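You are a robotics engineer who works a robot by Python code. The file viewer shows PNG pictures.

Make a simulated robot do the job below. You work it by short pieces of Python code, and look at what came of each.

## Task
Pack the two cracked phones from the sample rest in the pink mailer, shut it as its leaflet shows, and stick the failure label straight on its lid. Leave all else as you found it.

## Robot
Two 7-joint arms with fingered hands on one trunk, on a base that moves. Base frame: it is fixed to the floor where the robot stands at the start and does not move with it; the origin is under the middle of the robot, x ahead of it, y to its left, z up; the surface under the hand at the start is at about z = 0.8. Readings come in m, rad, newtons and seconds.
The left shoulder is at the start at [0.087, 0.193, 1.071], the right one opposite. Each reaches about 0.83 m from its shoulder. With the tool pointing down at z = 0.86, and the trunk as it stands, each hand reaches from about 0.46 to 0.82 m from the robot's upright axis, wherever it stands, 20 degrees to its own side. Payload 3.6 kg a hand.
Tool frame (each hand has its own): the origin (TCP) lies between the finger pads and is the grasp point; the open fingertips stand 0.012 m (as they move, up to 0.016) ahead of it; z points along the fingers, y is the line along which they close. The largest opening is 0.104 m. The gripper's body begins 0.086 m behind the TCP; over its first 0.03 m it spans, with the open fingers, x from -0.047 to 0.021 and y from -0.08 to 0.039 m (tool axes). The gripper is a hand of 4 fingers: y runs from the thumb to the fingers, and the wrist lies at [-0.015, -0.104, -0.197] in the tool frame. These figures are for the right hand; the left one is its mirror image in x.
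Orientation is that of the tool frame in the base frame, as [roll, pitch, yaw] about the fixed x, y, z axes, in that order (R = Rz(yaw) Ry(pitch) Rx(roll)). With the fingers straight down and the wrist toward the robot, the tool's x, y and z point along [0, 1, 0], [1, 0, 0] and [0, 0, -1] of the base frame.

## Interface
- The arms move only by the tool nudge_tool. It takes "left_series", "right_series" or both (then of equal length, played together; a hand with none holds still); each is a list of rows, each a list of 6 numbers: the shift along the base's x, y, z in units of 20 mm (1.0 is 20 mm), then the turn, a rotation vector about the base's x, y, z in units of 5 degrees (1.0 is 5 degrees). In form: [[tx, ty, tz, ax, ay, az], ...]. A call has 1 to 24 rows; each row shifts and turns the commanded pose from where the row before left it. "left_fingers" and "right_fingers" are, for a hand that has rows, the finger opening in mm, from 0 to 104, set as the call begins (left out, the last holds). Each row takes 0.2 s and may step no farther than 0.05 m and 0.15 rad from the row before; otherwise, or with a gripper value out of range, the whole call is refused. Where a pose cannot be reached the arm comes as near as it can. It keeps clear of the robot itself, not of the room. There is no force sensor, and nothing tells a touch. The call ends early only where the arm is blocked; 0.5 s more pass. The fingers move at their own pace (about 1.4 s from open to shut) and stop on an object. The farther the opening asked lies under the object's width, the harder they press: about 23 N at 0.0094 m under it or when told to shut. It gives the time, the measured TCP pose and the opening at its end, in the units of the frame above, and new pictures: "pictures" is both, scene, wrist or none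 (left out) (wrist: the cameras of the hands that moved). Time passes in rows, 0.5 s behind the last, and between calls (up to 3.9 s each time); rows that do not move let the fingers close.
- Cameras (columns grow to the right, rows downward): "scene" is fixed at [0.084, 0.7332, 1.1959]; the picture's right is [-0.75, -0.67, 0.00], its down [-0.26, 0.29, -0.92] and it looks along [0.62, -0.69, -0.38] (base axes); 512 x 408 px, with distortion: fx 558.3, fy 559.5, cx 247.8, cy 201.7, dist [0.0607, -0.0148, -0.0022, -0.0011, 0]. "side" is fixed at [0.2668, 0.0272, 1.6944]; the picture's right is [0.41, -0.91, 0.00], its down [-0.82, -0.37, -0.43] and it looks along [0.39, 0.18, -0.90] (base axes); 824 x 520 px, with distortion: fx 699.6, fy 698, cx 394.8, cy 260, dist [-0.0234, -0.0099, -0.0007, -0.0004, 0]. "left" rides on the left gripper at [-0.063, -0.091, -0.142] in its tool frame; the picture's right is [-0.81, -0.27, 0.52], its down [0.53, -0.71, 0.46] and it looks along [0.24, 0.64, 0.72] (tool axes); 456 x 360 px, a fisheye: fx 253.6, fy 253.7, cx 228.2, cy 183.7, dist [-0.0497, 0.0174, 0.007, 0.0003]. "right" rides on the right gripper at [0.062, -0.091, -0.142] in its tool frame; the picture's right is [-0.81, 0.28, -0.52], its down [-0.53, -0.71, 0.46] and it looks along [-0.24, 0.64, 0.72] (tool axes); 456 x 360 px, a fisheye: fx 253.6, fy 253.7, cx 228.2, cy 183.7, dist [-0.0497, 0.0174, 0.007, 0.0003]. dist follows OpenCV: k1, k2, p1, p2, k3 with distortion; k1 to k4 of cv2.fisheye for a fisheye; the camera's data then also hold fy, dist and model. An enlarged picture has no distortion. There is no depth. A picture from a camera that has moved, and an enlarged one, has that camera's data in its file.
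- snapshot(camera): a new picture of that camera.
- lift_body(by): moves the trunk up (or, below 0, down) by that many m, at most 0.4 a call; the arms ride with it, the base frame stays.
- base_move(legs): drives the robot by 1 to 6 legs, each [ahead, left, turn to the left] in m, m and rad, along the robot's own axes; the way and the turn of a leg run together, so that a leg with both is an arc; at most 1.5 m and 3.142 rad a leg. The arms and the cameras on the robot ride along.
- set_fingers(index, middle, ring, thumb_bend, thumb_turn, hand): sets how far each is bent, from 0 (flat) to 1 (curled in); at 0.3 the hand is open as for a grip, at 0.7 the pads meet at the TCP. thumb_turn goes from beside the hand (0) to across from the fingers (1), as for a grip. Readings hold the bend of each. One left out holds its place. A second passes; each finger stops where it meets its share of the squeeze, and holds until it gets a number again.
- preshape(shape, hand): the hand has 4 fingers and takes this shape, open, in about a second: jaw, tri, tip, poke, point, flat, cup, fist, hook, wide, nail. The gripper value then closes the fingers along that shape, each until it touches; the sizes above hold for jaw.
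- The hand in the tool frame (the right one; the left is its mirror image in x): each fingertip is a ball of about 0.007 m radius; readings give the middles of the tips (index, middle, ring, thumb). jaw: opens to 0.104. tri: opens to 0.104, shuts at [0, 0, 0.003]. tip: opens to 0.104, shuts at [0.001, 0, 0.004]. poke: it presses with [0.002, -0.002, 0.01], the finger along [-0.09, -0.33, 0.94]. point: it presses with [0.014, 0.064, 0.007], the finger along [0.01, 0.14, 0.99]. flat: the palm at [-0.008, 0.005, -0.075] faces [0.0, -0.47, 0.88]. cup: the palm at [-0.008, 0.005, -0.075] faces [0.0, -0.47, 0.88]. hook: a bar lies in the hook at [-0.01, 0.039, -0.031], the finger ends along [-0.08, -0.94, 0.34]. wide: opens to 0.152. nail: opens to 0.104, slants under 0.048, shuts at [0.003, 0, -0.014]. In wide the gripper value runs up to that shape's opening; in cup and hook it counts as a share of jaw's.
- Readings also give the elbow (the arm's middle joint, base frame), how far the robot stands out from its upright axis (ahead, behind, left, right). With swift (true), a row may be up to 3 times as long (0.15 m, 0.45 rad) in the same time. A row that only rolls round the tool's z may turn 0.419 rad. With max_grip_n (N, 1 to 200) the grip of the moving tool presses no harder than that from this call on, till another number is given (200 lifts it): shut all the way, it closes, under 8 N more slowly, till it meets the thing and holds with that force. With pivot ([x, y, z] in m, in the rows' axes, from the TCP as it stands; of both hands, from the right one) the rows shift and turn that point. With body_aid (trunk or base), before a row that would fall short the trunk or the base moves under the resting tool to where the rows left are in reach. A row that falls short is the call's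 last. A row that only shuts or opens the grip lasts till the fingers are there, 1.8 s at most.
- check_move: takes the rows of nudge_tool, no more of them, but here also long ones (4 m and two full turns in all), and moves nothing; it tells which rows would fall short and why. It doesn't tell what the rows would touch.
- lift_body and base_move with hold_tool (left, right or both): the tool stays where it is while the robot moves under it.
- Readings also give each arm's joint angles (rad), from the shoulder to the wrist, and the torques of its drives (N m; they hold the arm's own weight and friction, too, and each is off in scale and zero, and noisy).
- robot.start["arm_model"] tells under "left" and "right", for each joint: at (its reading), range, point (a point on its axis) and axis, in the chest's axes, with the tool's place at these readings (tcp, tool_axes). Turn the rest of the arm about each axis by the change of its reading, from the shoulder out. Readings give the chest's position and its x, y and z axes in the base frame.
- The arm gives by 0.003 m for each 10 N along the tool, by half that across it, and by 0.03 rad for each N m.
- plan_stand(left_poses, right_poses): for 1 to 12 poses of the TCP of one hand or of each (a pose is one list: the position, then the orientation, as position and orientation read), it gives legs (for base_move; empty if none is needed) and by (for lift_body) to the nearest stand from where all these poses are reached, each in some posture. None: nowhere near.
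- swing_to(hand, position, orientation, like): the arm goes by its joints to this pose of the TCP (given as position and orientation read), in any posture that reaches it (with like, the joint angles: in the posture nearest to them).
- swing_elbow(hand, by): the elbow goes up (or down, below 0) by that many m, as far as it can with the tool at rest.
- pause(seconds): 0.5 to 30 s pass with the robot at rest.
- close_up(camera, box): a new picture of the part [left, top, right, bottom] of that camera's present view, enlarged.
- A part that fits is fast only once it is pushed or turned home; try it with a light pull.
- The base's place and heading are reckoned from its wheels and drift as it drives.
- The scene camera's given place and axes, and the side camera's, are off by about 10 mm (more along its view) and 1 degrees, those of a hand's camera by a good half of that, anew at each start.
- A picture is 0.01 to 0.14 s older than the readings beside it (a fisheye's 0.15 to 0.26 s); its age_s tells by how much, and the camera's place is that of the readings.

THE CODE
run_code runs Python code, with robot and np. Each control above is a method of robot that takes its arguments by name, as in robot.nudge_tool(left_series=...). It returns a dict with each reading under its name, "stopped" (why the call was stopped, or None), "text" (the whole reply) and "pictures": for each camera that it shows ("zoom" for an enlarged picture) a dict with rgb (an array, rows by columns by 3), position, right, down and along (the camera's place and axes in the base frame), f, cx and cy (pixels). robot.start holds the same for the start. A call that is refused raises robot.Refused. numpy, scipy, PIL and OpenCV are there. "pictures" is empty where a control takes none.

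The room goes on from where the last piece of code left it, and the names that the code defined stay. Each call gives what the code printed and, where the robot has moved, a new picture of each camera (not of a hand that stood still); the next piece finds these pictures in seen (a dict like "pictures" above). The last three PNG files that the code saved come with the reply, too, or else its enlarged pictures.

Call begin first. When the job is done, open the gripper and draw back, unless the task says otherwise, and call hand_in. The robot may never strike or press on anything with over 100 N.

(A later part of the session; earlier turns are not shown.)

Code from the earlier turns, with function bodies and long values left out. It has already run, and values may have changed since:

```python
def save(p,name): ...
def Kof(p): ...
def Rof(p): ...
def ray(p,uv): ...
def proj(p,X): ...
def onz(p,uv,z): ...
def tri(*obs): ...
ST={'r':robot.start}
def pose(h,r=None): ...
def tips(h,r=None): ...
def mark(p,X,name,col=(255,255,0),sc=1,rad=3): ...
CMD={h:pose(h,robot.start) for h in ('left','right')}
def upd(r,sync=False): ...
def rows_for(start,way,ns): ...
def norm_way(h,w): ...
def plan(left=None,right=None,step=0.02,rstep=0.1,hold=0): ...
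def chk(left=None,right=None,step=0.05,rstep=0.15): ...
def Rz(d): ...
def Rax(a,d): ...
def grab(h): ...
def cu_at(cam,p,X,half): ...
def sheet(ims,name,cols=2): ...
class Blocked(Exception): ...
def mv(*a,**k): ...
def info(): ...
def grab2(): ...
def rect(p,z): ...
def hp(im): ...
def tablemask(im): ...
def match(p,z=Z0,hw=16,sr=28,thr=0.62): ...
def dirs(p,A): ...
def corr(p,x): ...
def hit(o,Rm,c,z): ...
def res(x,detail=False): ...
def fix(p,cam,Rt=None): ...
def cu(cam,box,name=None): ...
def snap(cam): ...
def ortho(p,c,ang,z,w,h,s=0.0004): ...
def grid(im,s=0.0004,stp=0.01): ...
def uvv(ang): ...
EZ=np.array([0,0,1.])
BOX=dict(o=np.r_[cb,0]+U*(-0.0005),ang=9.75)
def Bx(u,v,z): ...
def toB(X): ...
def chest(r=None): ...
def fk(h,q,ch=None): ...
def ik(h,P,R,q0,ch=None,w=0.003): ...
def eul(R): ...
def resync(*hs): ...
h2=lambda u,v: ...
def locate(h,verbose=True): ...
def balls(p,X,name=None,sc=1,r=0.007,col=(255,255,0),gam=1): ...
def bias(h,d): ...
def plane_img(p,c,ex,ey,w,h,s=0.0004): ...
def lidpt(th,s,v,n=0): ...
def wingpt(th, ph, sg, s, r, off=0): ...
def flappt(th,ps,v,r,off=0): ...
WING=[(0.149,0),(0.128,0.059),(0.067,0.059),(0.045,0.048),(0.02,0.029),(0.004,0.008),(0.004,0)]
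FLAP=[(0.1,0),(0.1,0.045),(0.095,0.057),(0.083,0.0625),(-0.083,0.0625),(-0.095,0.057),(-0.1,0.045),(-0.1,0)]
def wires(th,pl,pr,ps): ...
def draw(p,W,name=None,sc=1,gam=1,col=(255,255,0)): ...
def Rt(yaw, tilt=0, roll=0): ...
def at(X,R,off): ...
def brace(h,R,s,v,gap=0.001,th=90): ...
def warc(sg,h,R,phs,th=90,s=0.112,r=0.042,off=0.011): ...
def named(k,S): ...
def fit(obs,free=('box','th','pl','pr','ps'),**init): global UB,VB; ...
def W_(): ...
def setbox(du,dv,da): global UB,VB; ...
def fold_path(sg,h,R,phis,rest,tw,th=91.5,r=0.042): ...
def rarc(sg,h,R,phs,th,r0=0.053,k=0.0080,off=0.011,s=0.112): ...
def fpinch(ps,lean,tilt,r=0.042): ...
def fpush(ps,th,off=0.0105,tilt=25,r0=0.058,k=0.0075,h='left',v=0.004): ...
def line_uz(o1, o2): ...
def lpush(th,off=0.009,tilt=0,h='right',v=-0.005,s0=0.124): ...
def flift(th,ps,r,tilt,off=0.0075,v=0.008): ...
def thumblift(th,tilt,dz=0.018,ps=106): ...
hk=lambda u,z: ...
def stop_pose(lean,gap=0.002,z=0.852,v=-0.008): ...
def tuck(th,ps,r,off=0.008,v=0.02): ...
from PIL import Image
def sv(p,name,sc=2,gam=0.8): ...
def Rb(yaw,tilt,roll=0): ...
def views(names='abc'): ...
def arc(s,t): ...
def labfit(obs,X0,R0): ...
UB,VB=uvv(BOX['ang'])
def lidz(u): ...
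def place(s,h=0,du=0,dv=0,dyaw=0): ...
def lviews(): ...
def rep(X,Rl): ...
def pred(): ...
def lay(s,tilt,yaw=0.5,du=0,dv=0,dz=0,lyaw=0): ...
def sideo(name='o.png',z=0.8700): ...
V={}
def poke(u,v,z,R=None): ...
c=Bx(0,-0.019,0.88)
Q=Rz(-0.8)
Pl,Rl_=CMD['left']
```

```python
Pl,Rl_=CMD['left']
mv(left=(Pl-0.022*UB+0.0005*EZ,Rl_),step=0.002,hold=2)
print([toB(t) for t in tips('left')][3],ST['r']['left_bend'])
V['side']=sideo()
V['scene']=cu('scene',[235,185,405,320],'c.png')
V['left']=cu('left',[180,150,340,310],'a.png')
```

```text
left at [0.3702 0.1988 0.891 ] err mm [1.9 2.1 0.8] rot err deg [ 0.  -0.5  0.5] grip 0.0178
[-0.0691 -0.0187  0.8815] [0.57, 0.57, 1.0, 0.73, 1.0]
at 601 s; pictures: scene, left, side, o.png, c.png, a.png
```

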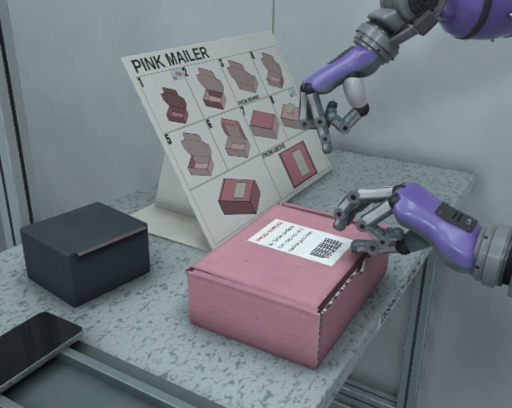

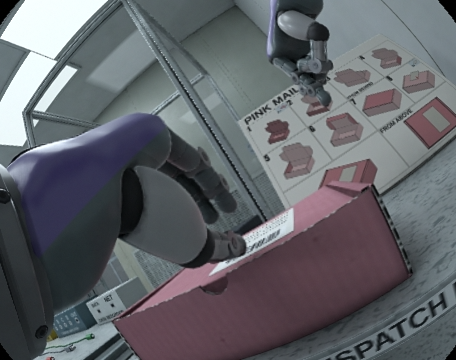

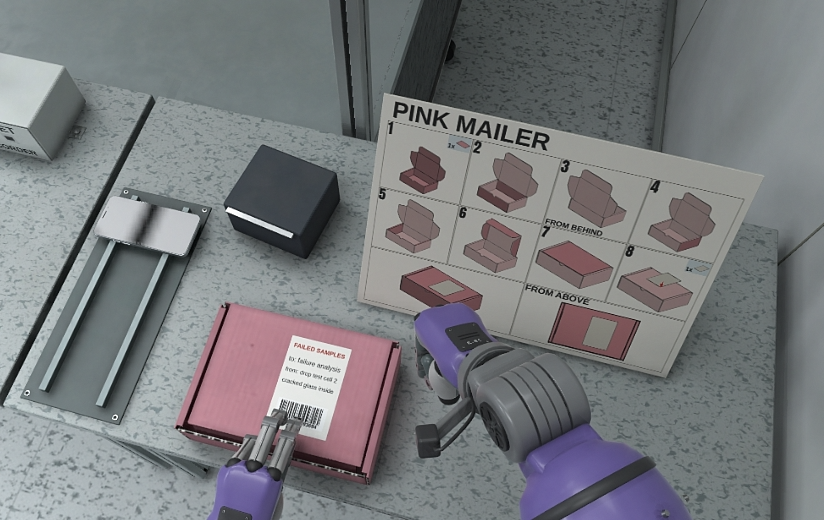

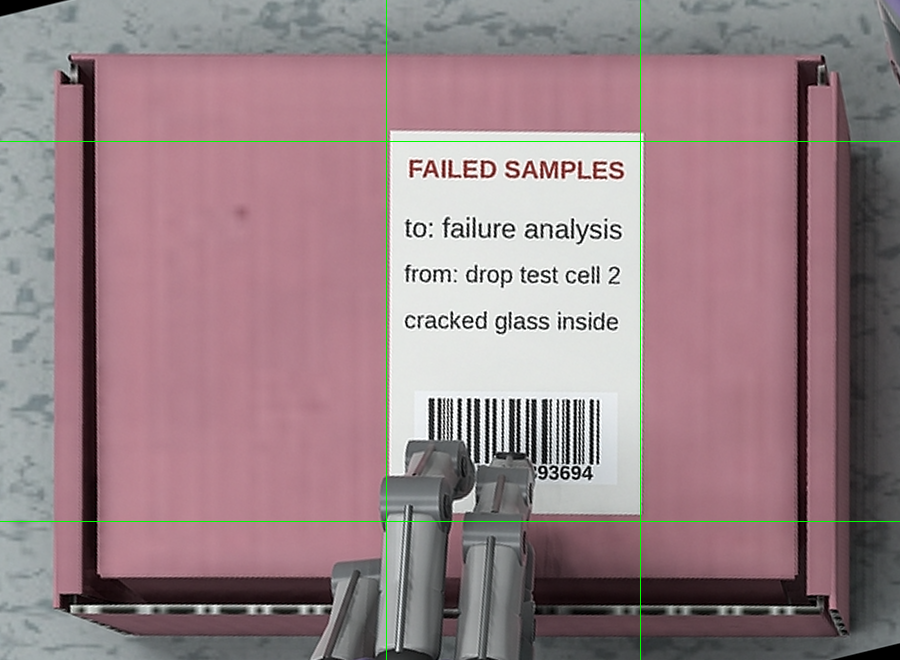

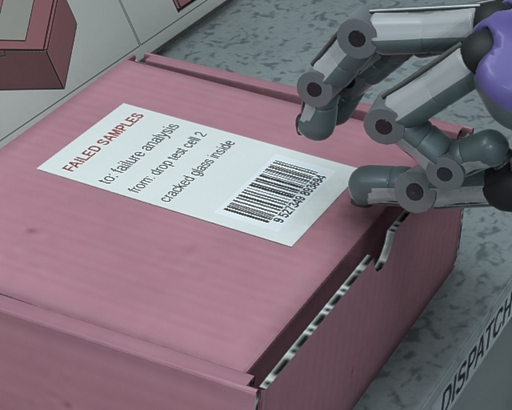

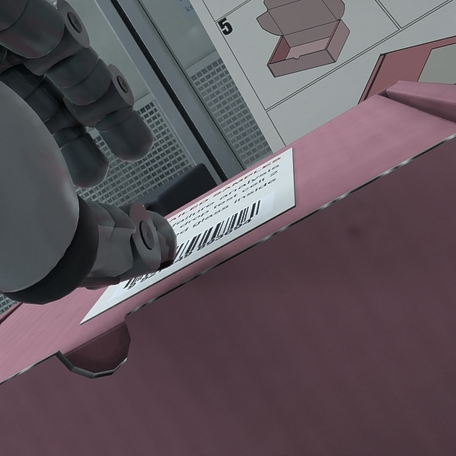

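```python
print(FLAP,WING)
Pl,Rl_=CMD['left']
mv(left=(Pl-0.01*UB+0.05*EZ,Rl_),step=0.01)
W=[(Bx(-0.09,0.12,1.0),Rt(0,35)),(Bx(-0.14,0.27,1.07),Rt(0,3))]
print(chk(left=W))
mv(left=W,step=0.02)
upd(robot.preshape(shape='jaw',hand='left'))
RP=Rax(UB,0)@Rt(15,14)
W=[poke(0.035,-0.06,0.93),poke(0.035,-0.02,0.90),poke(0.035,-0.02,0.885)]
print(chk(right=W))
mv(right=W,step=0.01,rstep=0.07,hold=2)
print(toB(tips('right')[0]),ST['r']['right_bend'],ST['r']['right_joint torques']); info()
S_before=cu('scene',[180,190,400,366],'c.png')
```

```text
[(0.1, 0), (0.1, 0.045), (0.095, 0.057), (0.083, 0.0625), (-0.083, 0.0625), (-0.095, 0.057), (-0.1, 0.045), (-0.1, 0)] [(0.149, 0), (0.128, 0.059), (0.067, 0.059), (0.045, 0.048), (0.02, 0.029), (0.004, 0.008), (0.004, 0)]
left at [0.359  0.1965 0.9406] err mm [0.5 1.6 0.4] rot err deg [ 0.  -0.4  0.5] grip 0.0178
left hand would fall short: row 4, 5, 6, 7, 8 (row 4: joint 4 at its end (1 is at the shoulder); short by 0.034 m and 0.07 rad; another posture of the arm reaches the last pose; with body_aid the robot looks for a place from which the rows are in reach)
left fingertips at the last pose, as now bent (base frame): [[0.271, 0.468, 1.068], [0.269, 0.485, 1.068], [0.234, 0.492, 1.133], [0.239, 0.467, 1.066]]
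left at [0.3314 0.3023 0.9864] err mm [  85.6 -165.8  -83.6] rot err deg [  6.8 -35.9  -0.3] grip 0.0178
every row is in reach
right fingertips at the last pose, as now bent (base frame): [[0.469, 0.213, 0.883], [0.46, 0.197, 0.93], [0.463, 0.18, 0.937], [0.456, 0.211, 0.925]]
right at [0.4699 0.2128 0.888 ] err mm [ 1.2  0.9 -0.1] rot err deg [ 0.3 -0.1  0.6] grip 0.0
[ 0.0341 -0.02    0.8843] [0.71, 0.93, 0.95, 1.0, 1.0] [15.59, 1.27, 7.91, 2.32, -0.79, -0.17, 0.0]
left_elbow [-0.0225, 0.4636, 0.9032]
right_elbow [0.2646, -0.1434, 1.0896]
stands out [0.624, 0.26, 0.374, 0.409]
robot x, y, heading [-0.1121, 0.1427, 0.173]
chest position [-0.063, 0.1504, 1.1958]
left_joint angles [0.667, 0.414, -0.737, 2.506, -0.515, -1.419, 0.77]
right_joint angles [1.67, 0.609, -1.534, 1.819, -2.726, 1.026, -1.922]
at 609 s; pictures: scene, right, left, side, c.png
```

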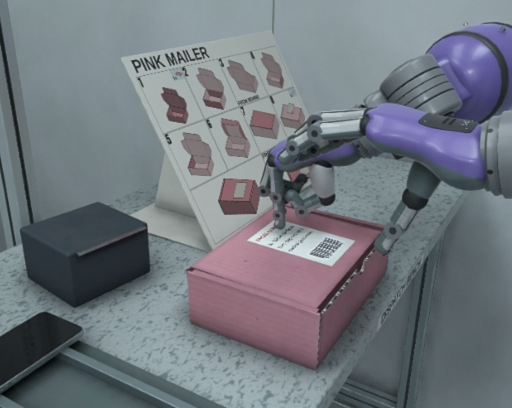

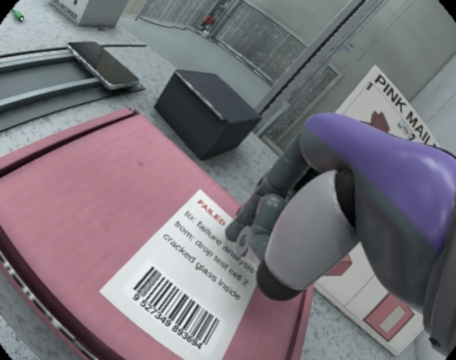

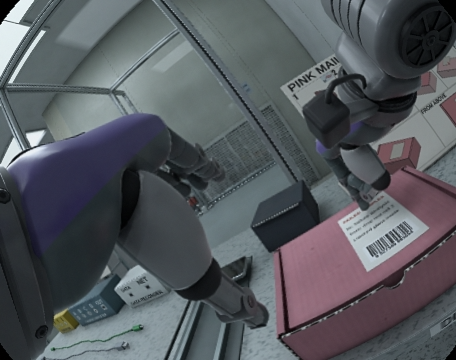

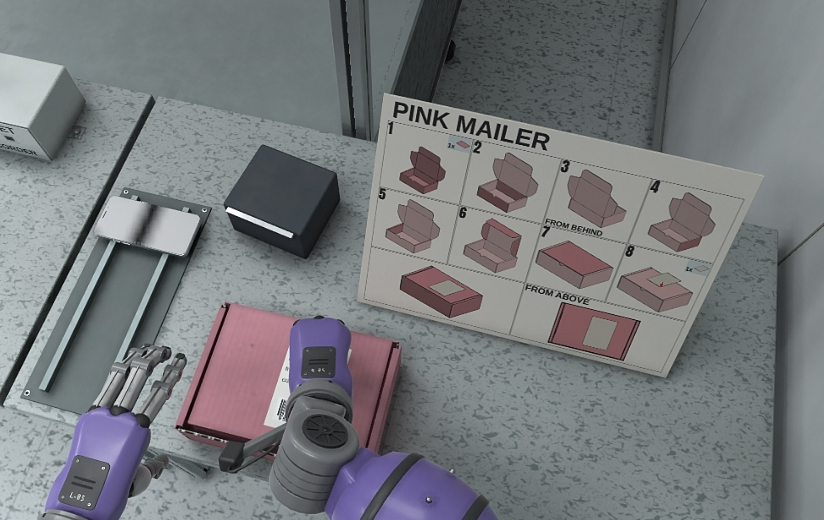

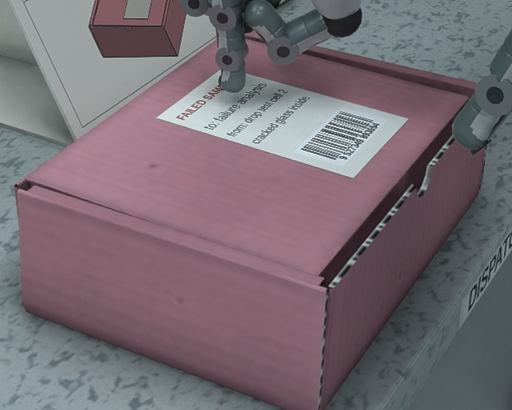

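```python
resync('left'); Pl,Rl_=CMD['left']
w=(Pl+0.07*VB+0.04*UB+0.05*EZ,Rl_); t=chk(left=w); print(t[:120])
if t.startswith('every'): mv(left=w,step=0.015)
def Fz(h,dt):
    q=np.array(ST['r'][h+'_joint angles']); P=fk(h,q)[0]; J=np.array([(fk(h,q+1e-4*np.eye(7)[i])[0]-P)/1e-4 for i in range(7)])
    return -np.linalg.lstsq(J,dt,rcond=None)[0]
def press(u,v,depth=0.004,look=None,hold=5):
    z=lidz(u)+0.0075
    mv(right=poke(u,v,z+0.008),step=0.008,quiet=True)
    mv(right=poke(u,v,z+0.003),step=0.003,quiet=True); t0=np.array(ST['r']['right_joint torques'])
    mv(right=poke(u,v,z-depth),step=0.0015,hold=hold,quiet=True)
    print((u,v),'tip',np.round(toB(tips('right')[0]),4),'surface+r',round(z,4),'bend',ST['r']['right_bend'][0],'F',np.round(Fz('right',np.array(ST['r']['right_joint torques'])-t0),1))
    if look: cu('scene',[180,190,400,366],look)
    mv(right=poke(u,v,z+0.010),step=0.004,quiet=True)
press(0.035,-0.02,0.004,'a.png')
S_after=cu('scene',[180,190,400,366],'c.png')
```

```text
left hand would fall short: row 1, 2 (row 1: joint 4 at its end (1 is at the shoulder); short by 0.036 m and 0.0 rad; an
(0.035, -0.02) tip [ 0.0339 -0.0206  0.8768] surface+r 0.8776 bend 0.71 F [0.5 0.1 6.3]
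at 616 s; pictures: scene, side, a.png, c.png
```

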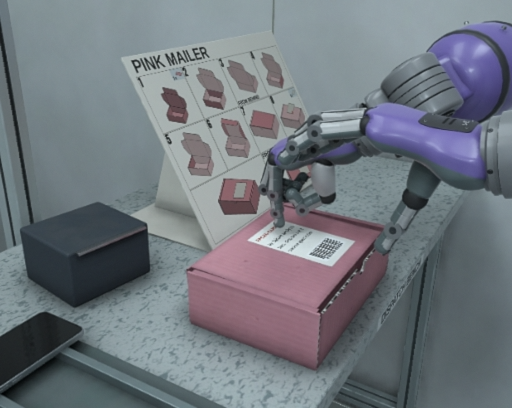

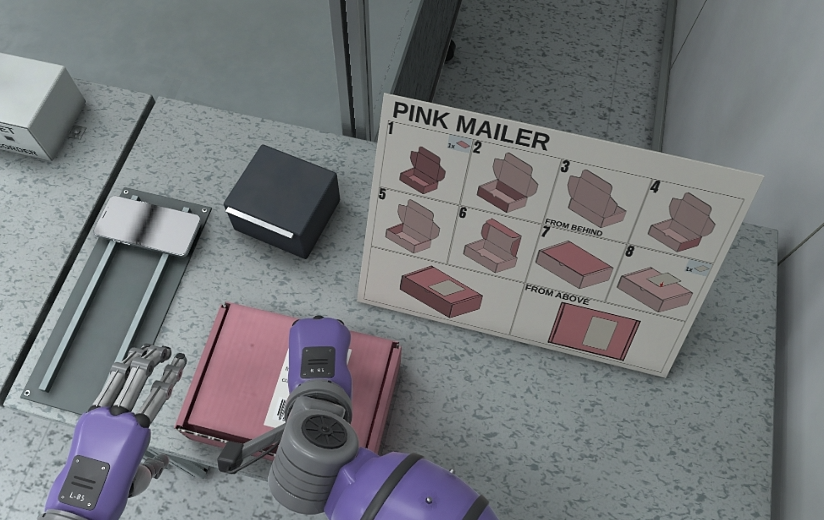

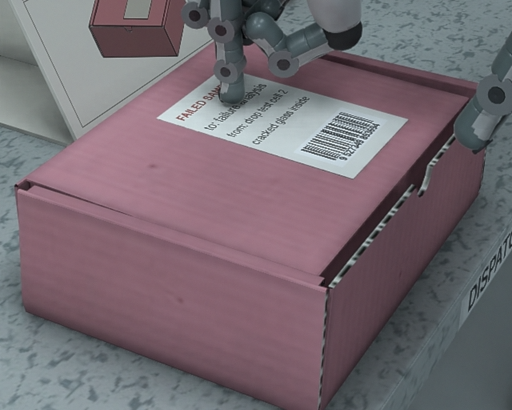

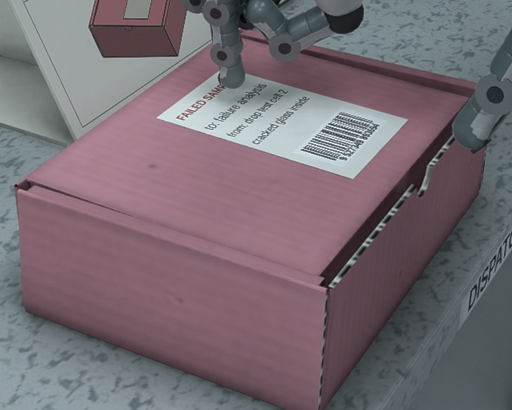

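```python
resync('left'); Pl,Rl_=CMD['left']
for W in ([(Pl+np.array([0.06,0.05,0.01]),Rl_),(np.array([0.42,0.46,1.03]),Rb(15,30)),(np.array([0.33,0.52,1.08]),Rb(15,10))],[(Pl+np.array([0.07,0.04,0.0]),Rl_),(np.array([0.45,0.46,1.02]),Rb(15,30))]):
    t=chk(left=W); print(t[:160])
    if t.startswith('every'): mv(left=W,step=0.02); break
info()
press(0.0,-0.02,0.005,'a.png')
S_after=cu('scene',[180,190,400,366],'c.png')
```

```text
every row is in reach
left fingertips at the last pose, as now bent (base frame): [[0.385, 0.529, 1.087], [0.384, 0.547, 1.087], [0.379, 0.562, 1.091], [0.274, 
left at [0.3308 0.5219 1.0818] err mm [0.8 1.9 1.8] rot err deg [ 0.  -0.1  0.1] grip 0.0972
left_elbow [0.0259, 0.6024, 1.0444]
right_elbow [0.2647, -0.1425, 1.0928]
stands out [0.623, 0.26, 0.509, 0.409]
robot x, y, heading [-0.1122, 0.1427, 0.173]
chest position [-0.0642, 0.1507, 1.1935]
left_joint angles [1.143, 0.874, -0.11, 2.21, 0.796, -1.801, 0.6]
right_joint angles [1.691, 0.613, -1.548, 1.829, -2.719, 1.031, -1.909]
(0.0, -0.02) tip [ 0.0006 -0.0215  0.8755] surface+r 0.8767 bend 0.71 F [ 1.1 -0.7 10. ]
at 629 s; pictures: scene, right, left, side, a.png, c.png
```

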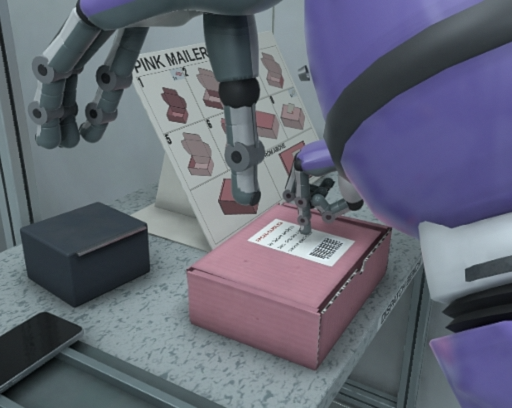

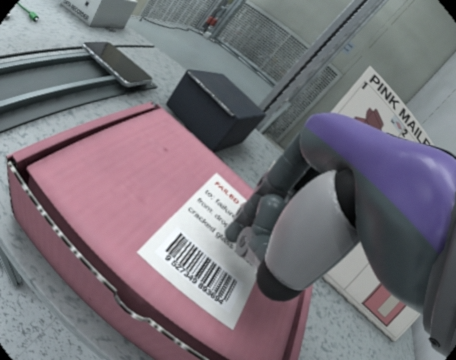

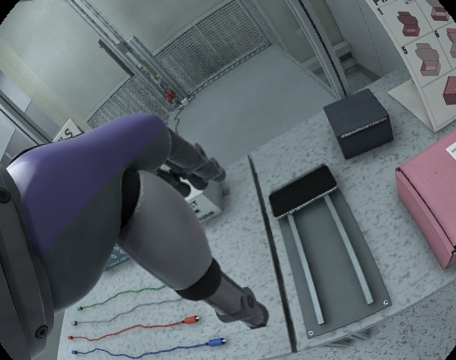

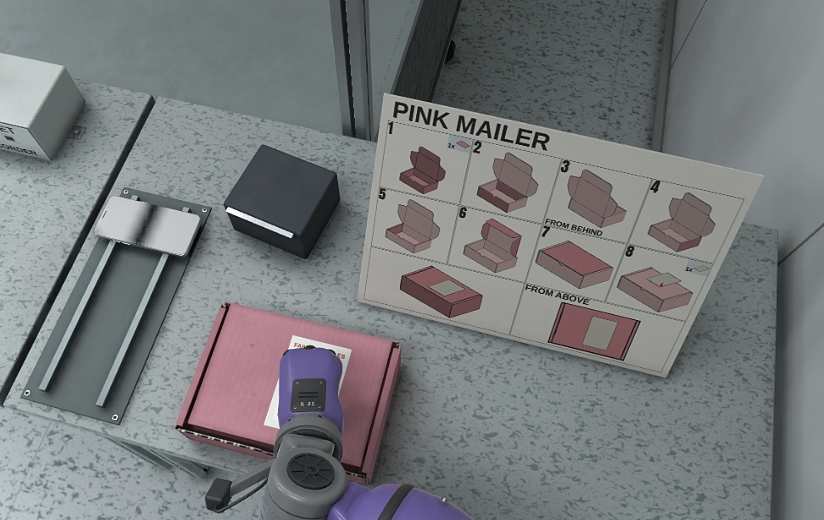

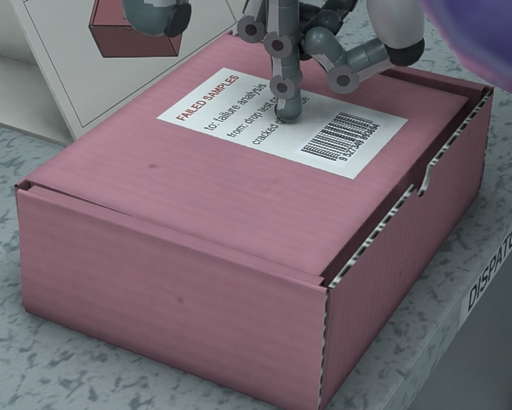

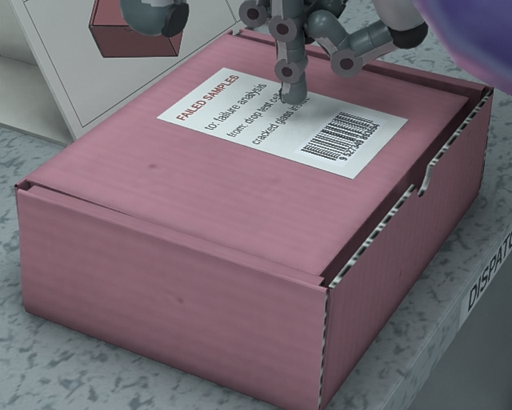

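```python
for u,v in ((-0.035,-0.02),(-0.043,0.006),(-0.043,-0.046),(0.0,-0.046),(0.047,-0.046),(0.047,0.006),(0.0,0.006)):
    t=chk(right=[poke(u,v,0.885),poke(u,v,0.872)])
    if not t.startswith('every'): print(u,v,t[:150]); continue
    press(u,v,0.005,hold=4)
S_after=cu('scene',[180,190,400,366],'c.png')
```

```text
(-0.035, -0.02) tip [-0.0361 -0.0197  0.8738] surface+r 0.8758 bend 0.71 F [-1.8 -0.9  9.3]
(-0.043, 0.006) tip [-0.0441  0.0061  0.875 ] surface+r 0.8756 bend 0.71 F [-0.5 -1.9  9.1]
(-0.043, -0.046) tip [-0.0454 -0.0468  0.8733] surface+r 0.8756 bend 0.71 F [0.5 1.8 4.3]
(0.0, -0.046) tip [-0.0021 -0.045   0.8744] surface+r 0.8767 bend 0.71 F [ 0.2 -1.3  8.6]
(0.047, -0.046) tip [ 0.0459 -0.0465  0.8763] surface+r 0.8779 bend 0.71 F [ 0.1 -0.1  5.3]
(0.047, 0.006) tip [0.0452 0.0057 0.8759] surface+r 0.8779 bend 0.71 F [-0.6 -0.2  7. ]
(0.0, 0.006) tip [-0.0009  0.0065  0.8775] surface+r 0.8767 bend 0.71 F [-2.3 -2.   6.2]
at 675 s; pictures: scene, right, side, c.png
```

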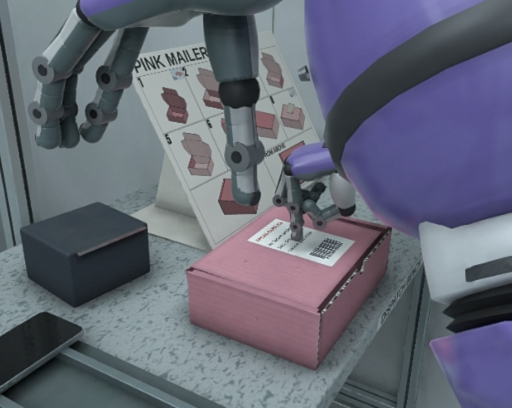

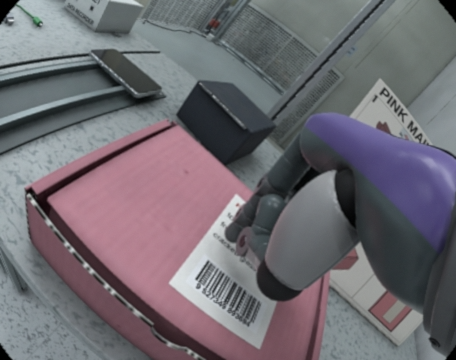

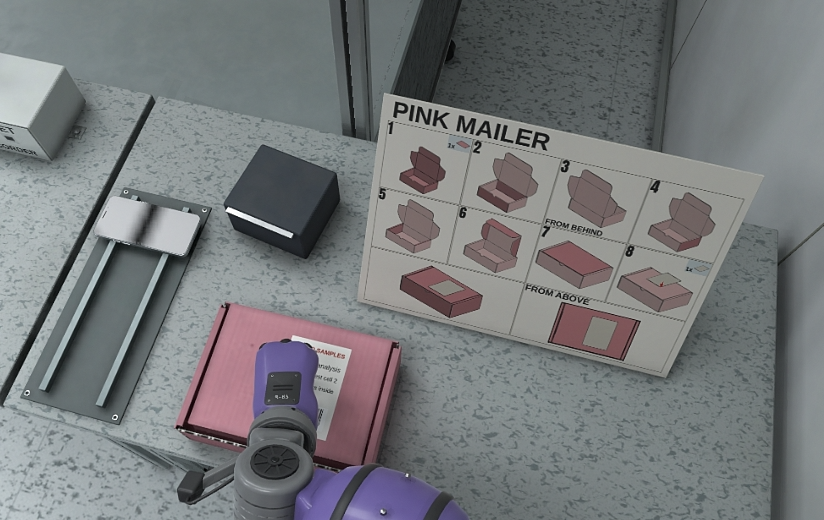

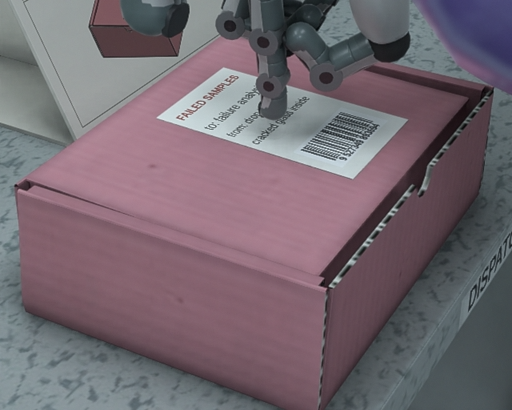

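```python
press(0.0,-0.02,0.008,'a.png',hold=12)
mv(right=poke(-0.01,-0.02,0.92),step=0.01)
for yaw,tilt in ((0,20),(10,20),(20,20),(10,10)):
    Rq=Rt(yaw,tilt)
    print(yaw,tilt,chk(right=[poke(-0.105,0,0.92,Rq),poke(-0.105,0,0.848,Rq),poke(-0.062,0,0.848,Rq)])[:170])
```

```text
(0.0, -0.02) tip [-0.0021 -0.0198  0.8772] surface+r 0.8767 bend 0.71 F [-4.1 -4.1 12.4]
right at [0.4249 0.2032 0.9237] err mm [ 0.4 -0.5  0.6] rot err deg [ 0.2 -0.   0.4] grip 0.0
0 20 every row is in reach
right fingertips at the last pose, as now bent (base frame): [[0.371, 0.216, 0.849], [0.351, 0.202, 0.894], [0.349, 0.185, 0.9], [0.351, 0.217, 0.88
10 20 right hand would fall short: row 4 (row 4: joint 3, 5 at its end (1 is at the shoulder); short by 0.025 m and 0.017 rad; another posture of the arm reaches the last pose;
20 20 right hand would fall short: row 2, 3, 4 (row 2: joint 5 at its end (1 is at the shoulder); short by 0.034 m and 0.052 rad; another posture of the arm reaches the last po
10 10 every row is in reach
right fingertips at the last pose, as now bent (base frame): [[0.371, 0.216, 0.849], [0.362, 0.202, 0.897], [0.364, 0.184, 0.905], [0.358, 0.216, 0.
at 687 s; pictures: scene, right, side, a.png
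```

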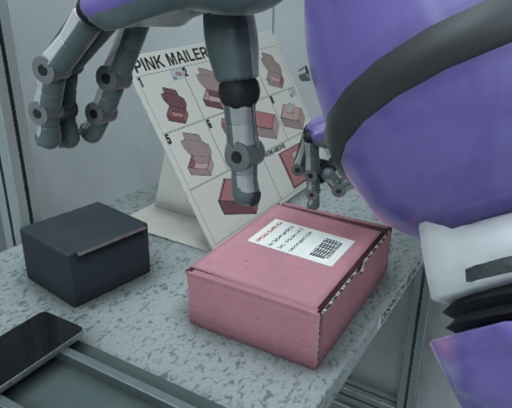

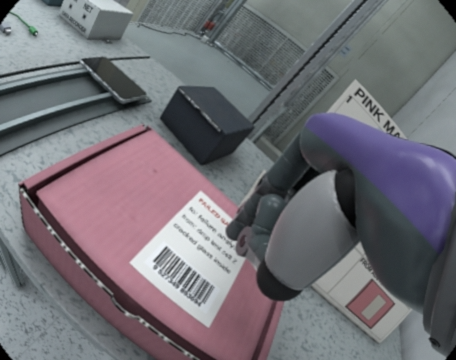

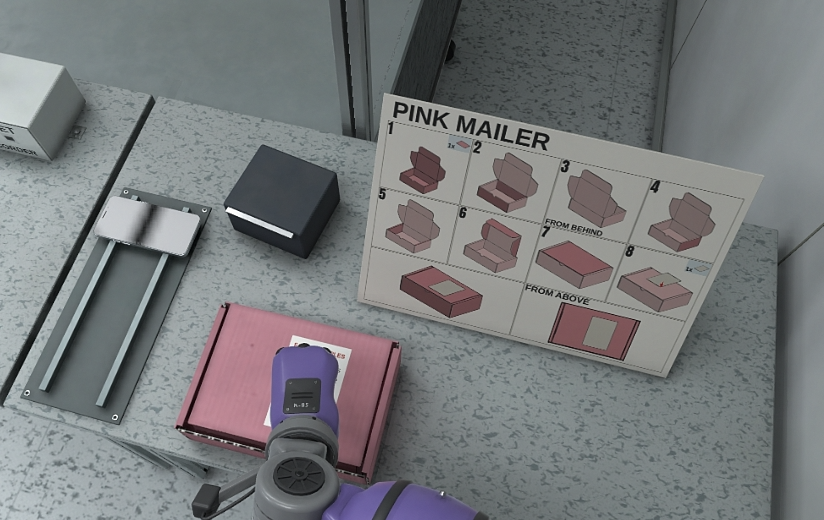

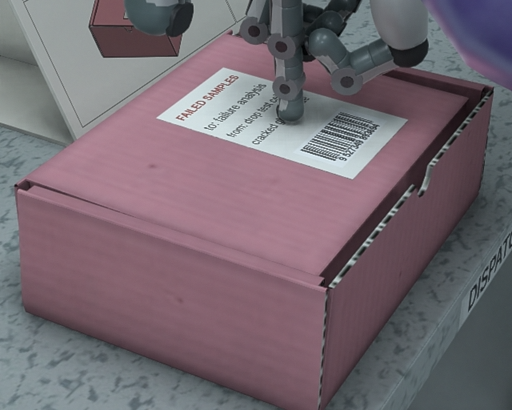

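```python
Rq=Rt(0,20)
mv(right=[poke(-0.106,0,0.92,Rq),poke(-0.106,0,0.85,Rq)],step=0.01,rstep=0.05,hold=1)
print(toB(tips('right')[0]))
a=cu('scene',[280,210,410,314],'a.png')
if np.linalg.norm(toB(tips('right')[0])-np.array([-0.106,0,0.85]))<0.005:
    mv(right=poke(-0.076,0,0.85,Rq),step=0.003,hold=1)
b=cu('scene',[180,190,400,366],'b.png')
p=sideo()
```

```text
right at [0.3272 0.2075 0.8542] err mm [1.7 1.  1.5] rot err deg [ 0.3 -0.3  0.2] grip 0.0
[-0.1053  0.0009  0.8521]
right at [0.3551 0.2119 0.8536] err mm [ 0.1 -0.   0.9] rot err deg [ 0.3 -0.2  0.3] grip 0.0
at 697 s; pictures: scene, right, side, b.png, tmp.png, o.png
```

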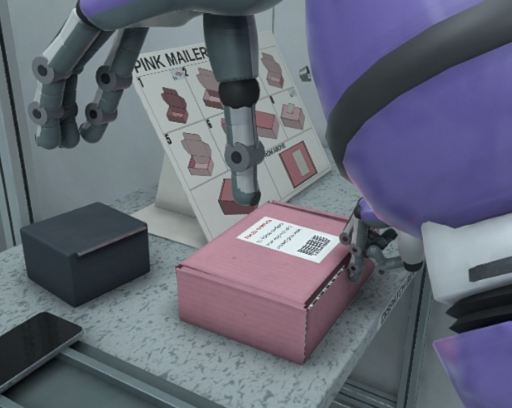

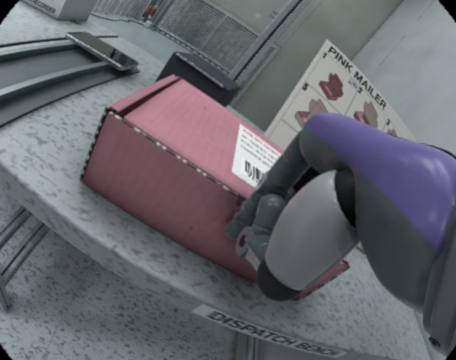

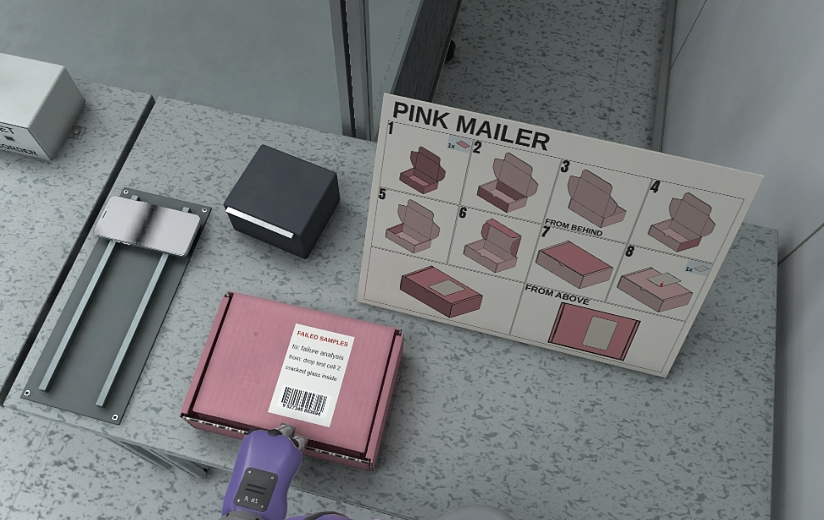

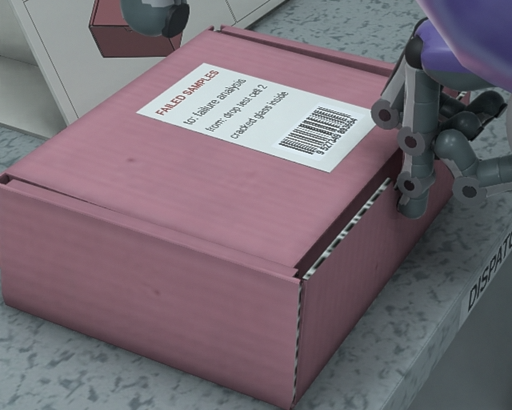

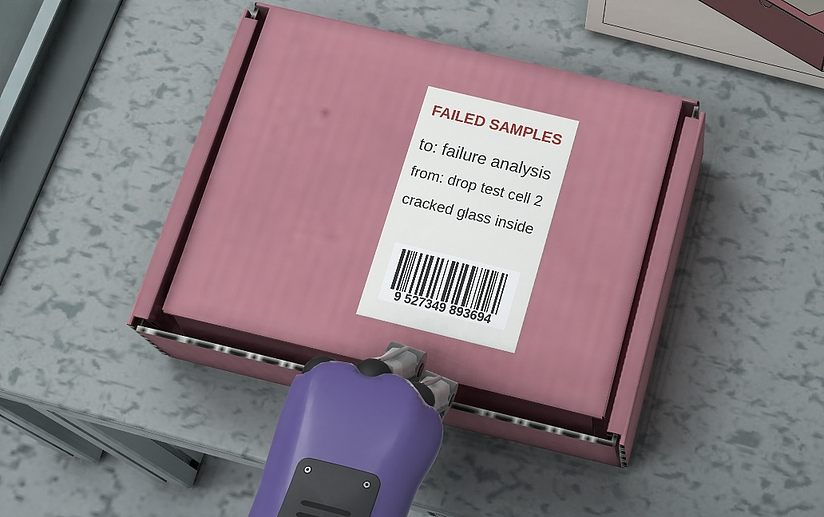

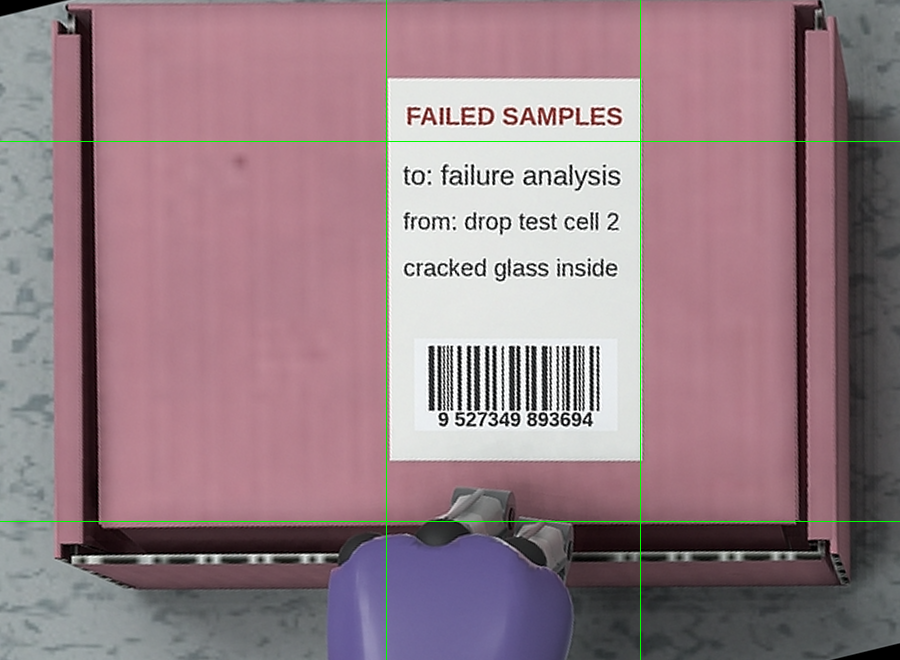

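```python
mv(right=poke(-0.061,0,0.85,Rq),step=0.003,hold=1)
mv(right=[poke(-0.08,0,0.853,Rq),poke(-0.085,0,0.93,Rq)],step=0.01)
W=[(Bx(-0.06,-0.10,1.0),Rt(4,8)),(Bx(-0.05,-0.20,1.03),Rt(8,0))]
t=chk(right=W); print(t[:200])
if t.startswith('every'):
    mv(right=W,step=0.02)
    upd(robot.preshape(shape='jaw',hand='right'))
info()
setbox(-33.5+31,5,0.9)
p=cu('side',[160,260,440,480],'a.png')
im=ortho(p,BOX['o'],BOX['ang'],0.870,900,660,0.0003); Image.fromarray(im).save('o.png')
b=cu('scene',[150,180,390,372],'b.png')
```

```text
right at [0.3704 0.2136 0.8534] err mm [ 0.7 -1.1  0.7] rot err deg [ 0.3 -0.2  0.3] grip 0.0
right at [0.3469 0.2098 0.9338] err mm [ 0.8 -0.5  1.1] rot err deg [ 0.4 -0.2  0.4] grip 0.0
every row is in reach
right fingertips at the last pose, as now bent (base frame): [[0.42, 0.024, 1.028], [0.419, 0.012, 1.078], [0.421, -0.005, 1.085], [0.415, 0.026, 1.072]]
right at [0.4192 0.0209 1.0303] err mm [-0.7 -1.5  0.3] rot err deg [0.5 0.1 0.3] grip 0.0
left_elbow [0.0237, 0.6077, 1.0463]
right_elbow [0.1762, -0.276, 1.2516]
stands out [0.579, 0.26, 0.509, 0.534]
robot x, y, heading [-0.1121, 0.1427, 0.173]
chest position [-0.064, 0.1512, 1.1938]
left_joint angles [1.14, 0.878, -0.112, 2.208, 0.798, -1.796, 0.602]
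right_joint angles [2.55, 1.122, -2.028, 2.136, -1.906, 1.042, -2.166]
at 710 s; pictures: scene, right, side, a.png, o.png, b.png
```

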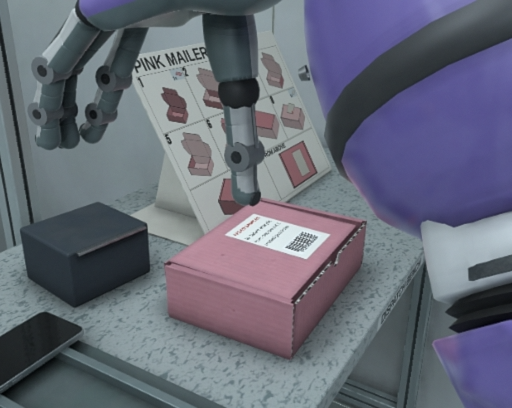

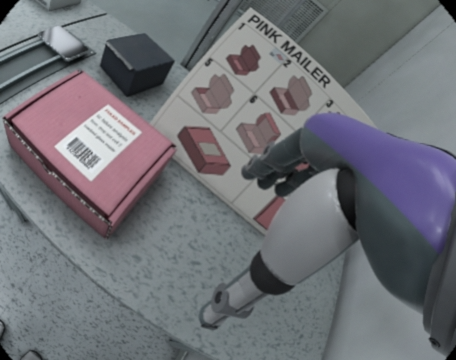

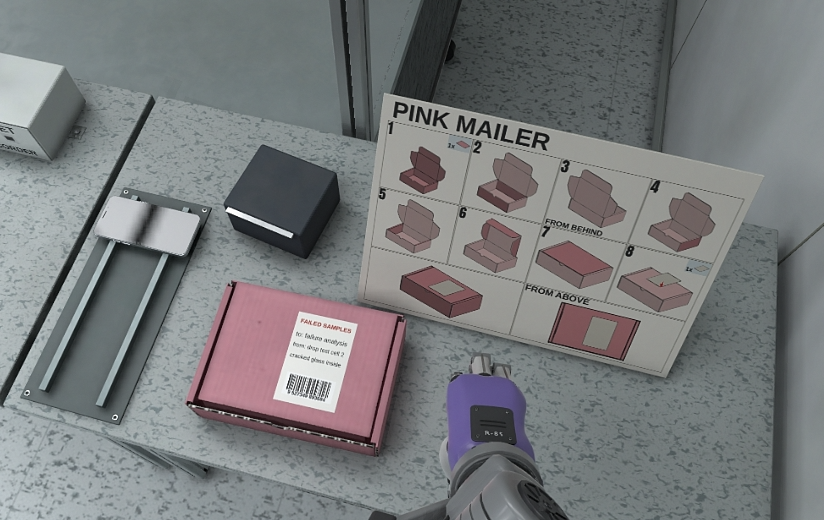

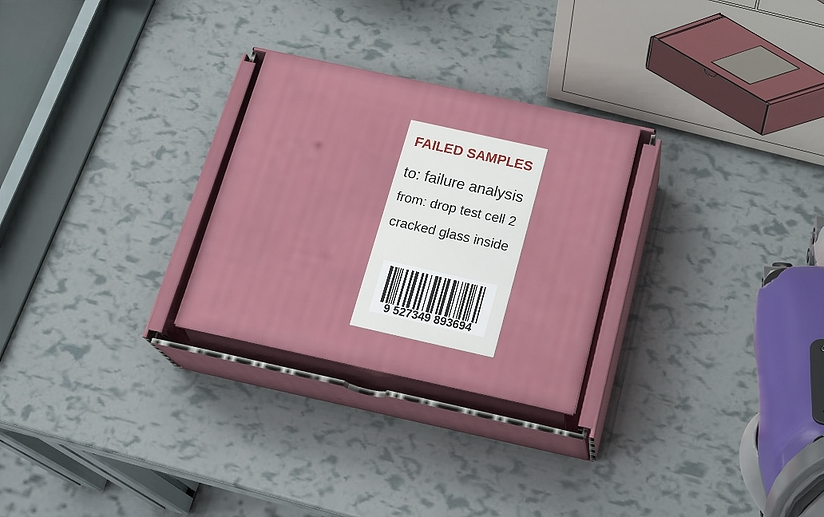

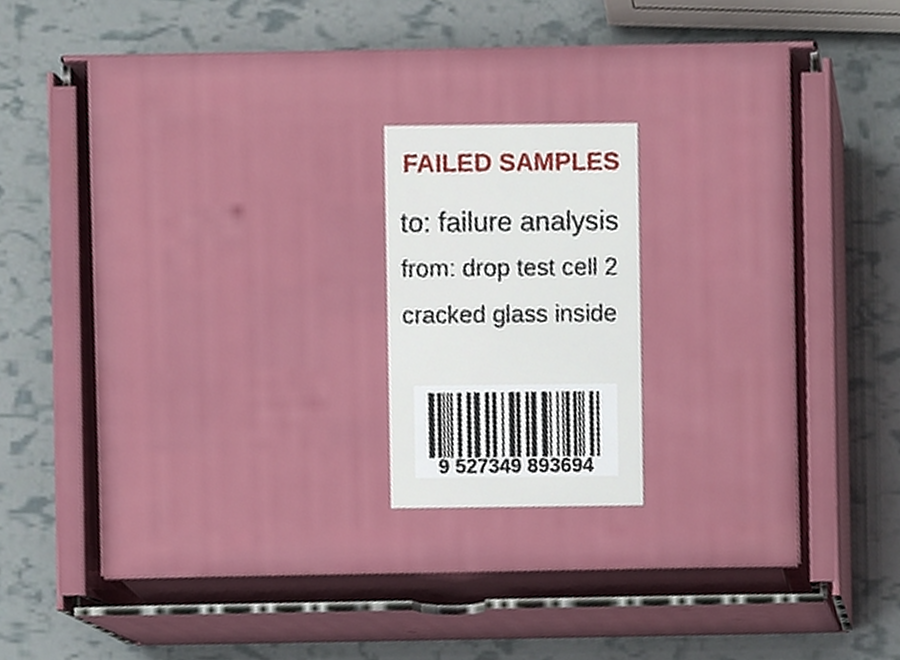

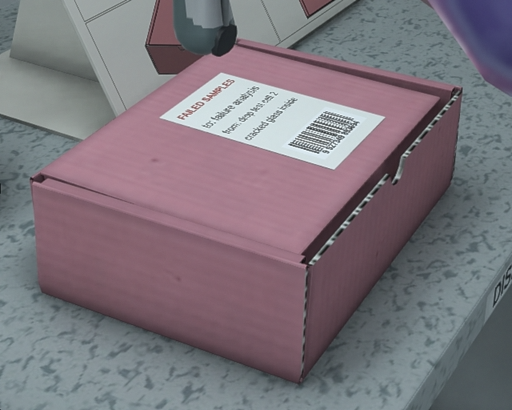

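```python
b0=cu('scene',[270,265,355,333],'t.png')
upd(robot.pause(seconds=25))
b1=cu('scene',[270,265,355,333],'t.png')
Image.fromarray(np.hstack([b0['rgb'],b1['rgb']]).astype(np.uint8)).save('a.png')
s0=np.asarray(robot.start['pictures']['side']['rgb']); s1=np.asarray(snap('side')['rgb'])
Image.fromarray(np.vstack([s0,s1]).astype(np.uint8)).save('b.png')
Image.fromarray(np.clip(np.abs(s0.astype(int)-s1.astype(int))*2,0,255).astype(np.uint8)).save('c.png')
print(ST['r']['left_grip_width'],ST['r']['right_grip_width'],toB(pose('left')[0]),toB(pose('right')[0]))
```

```text
0.0972 0.1026 [-0.0772  0.3071  1.0816] [-0.0825 -0.2006  1.0304]
at 738 s; pictures: scene, side, a.png, b.png, c.png
```

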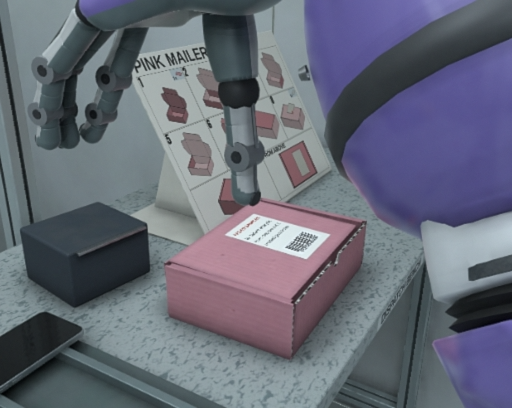

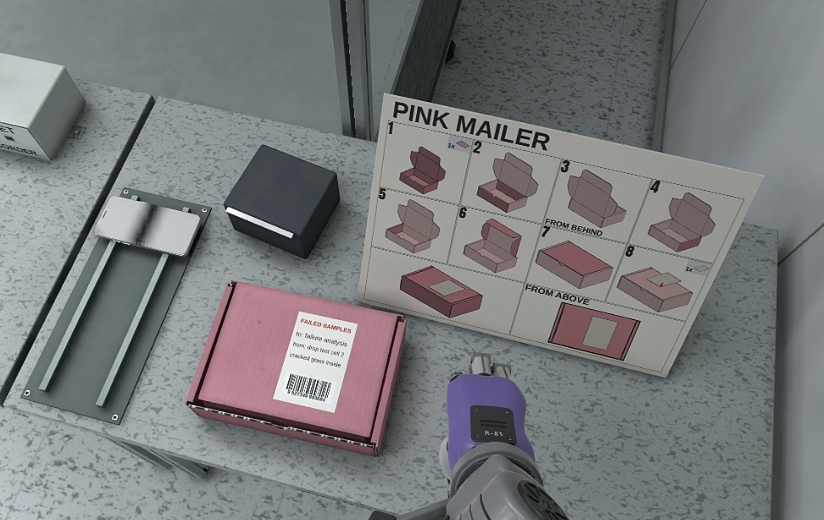

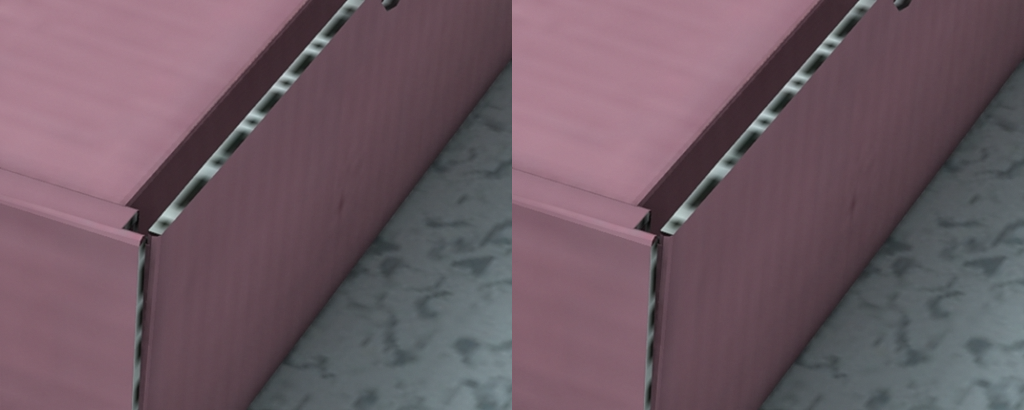

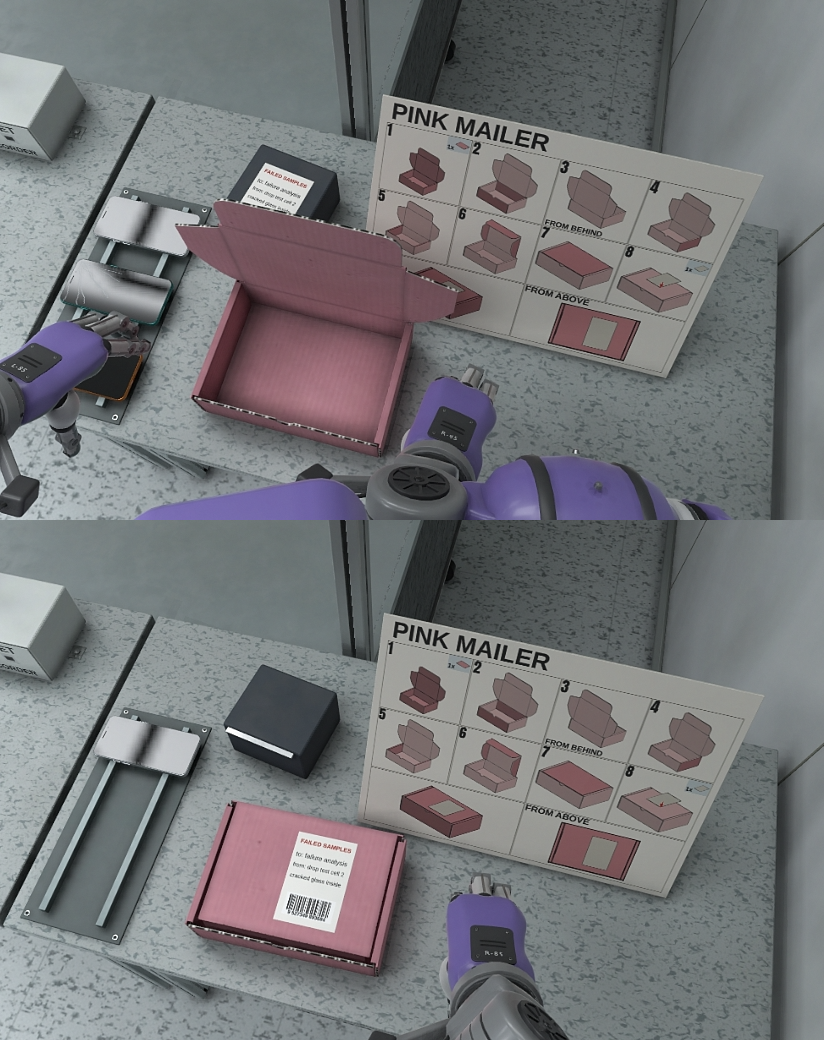

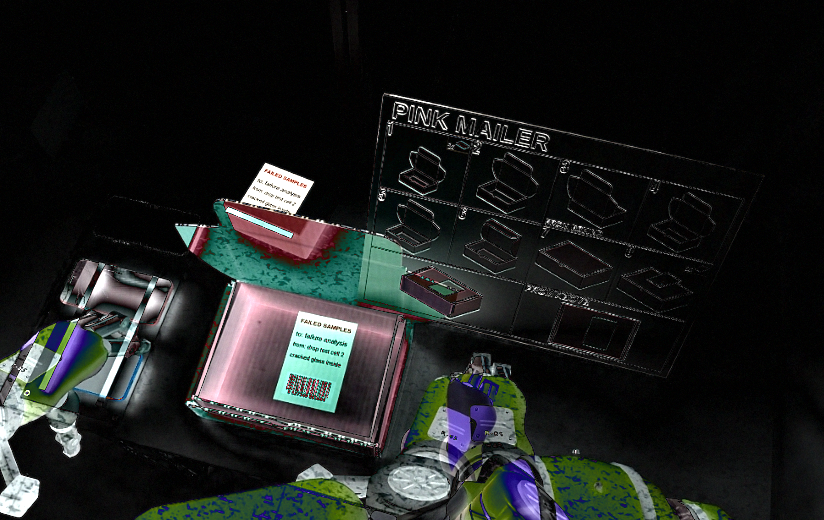

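Request:
hand_in()

```text
Handed in.
```

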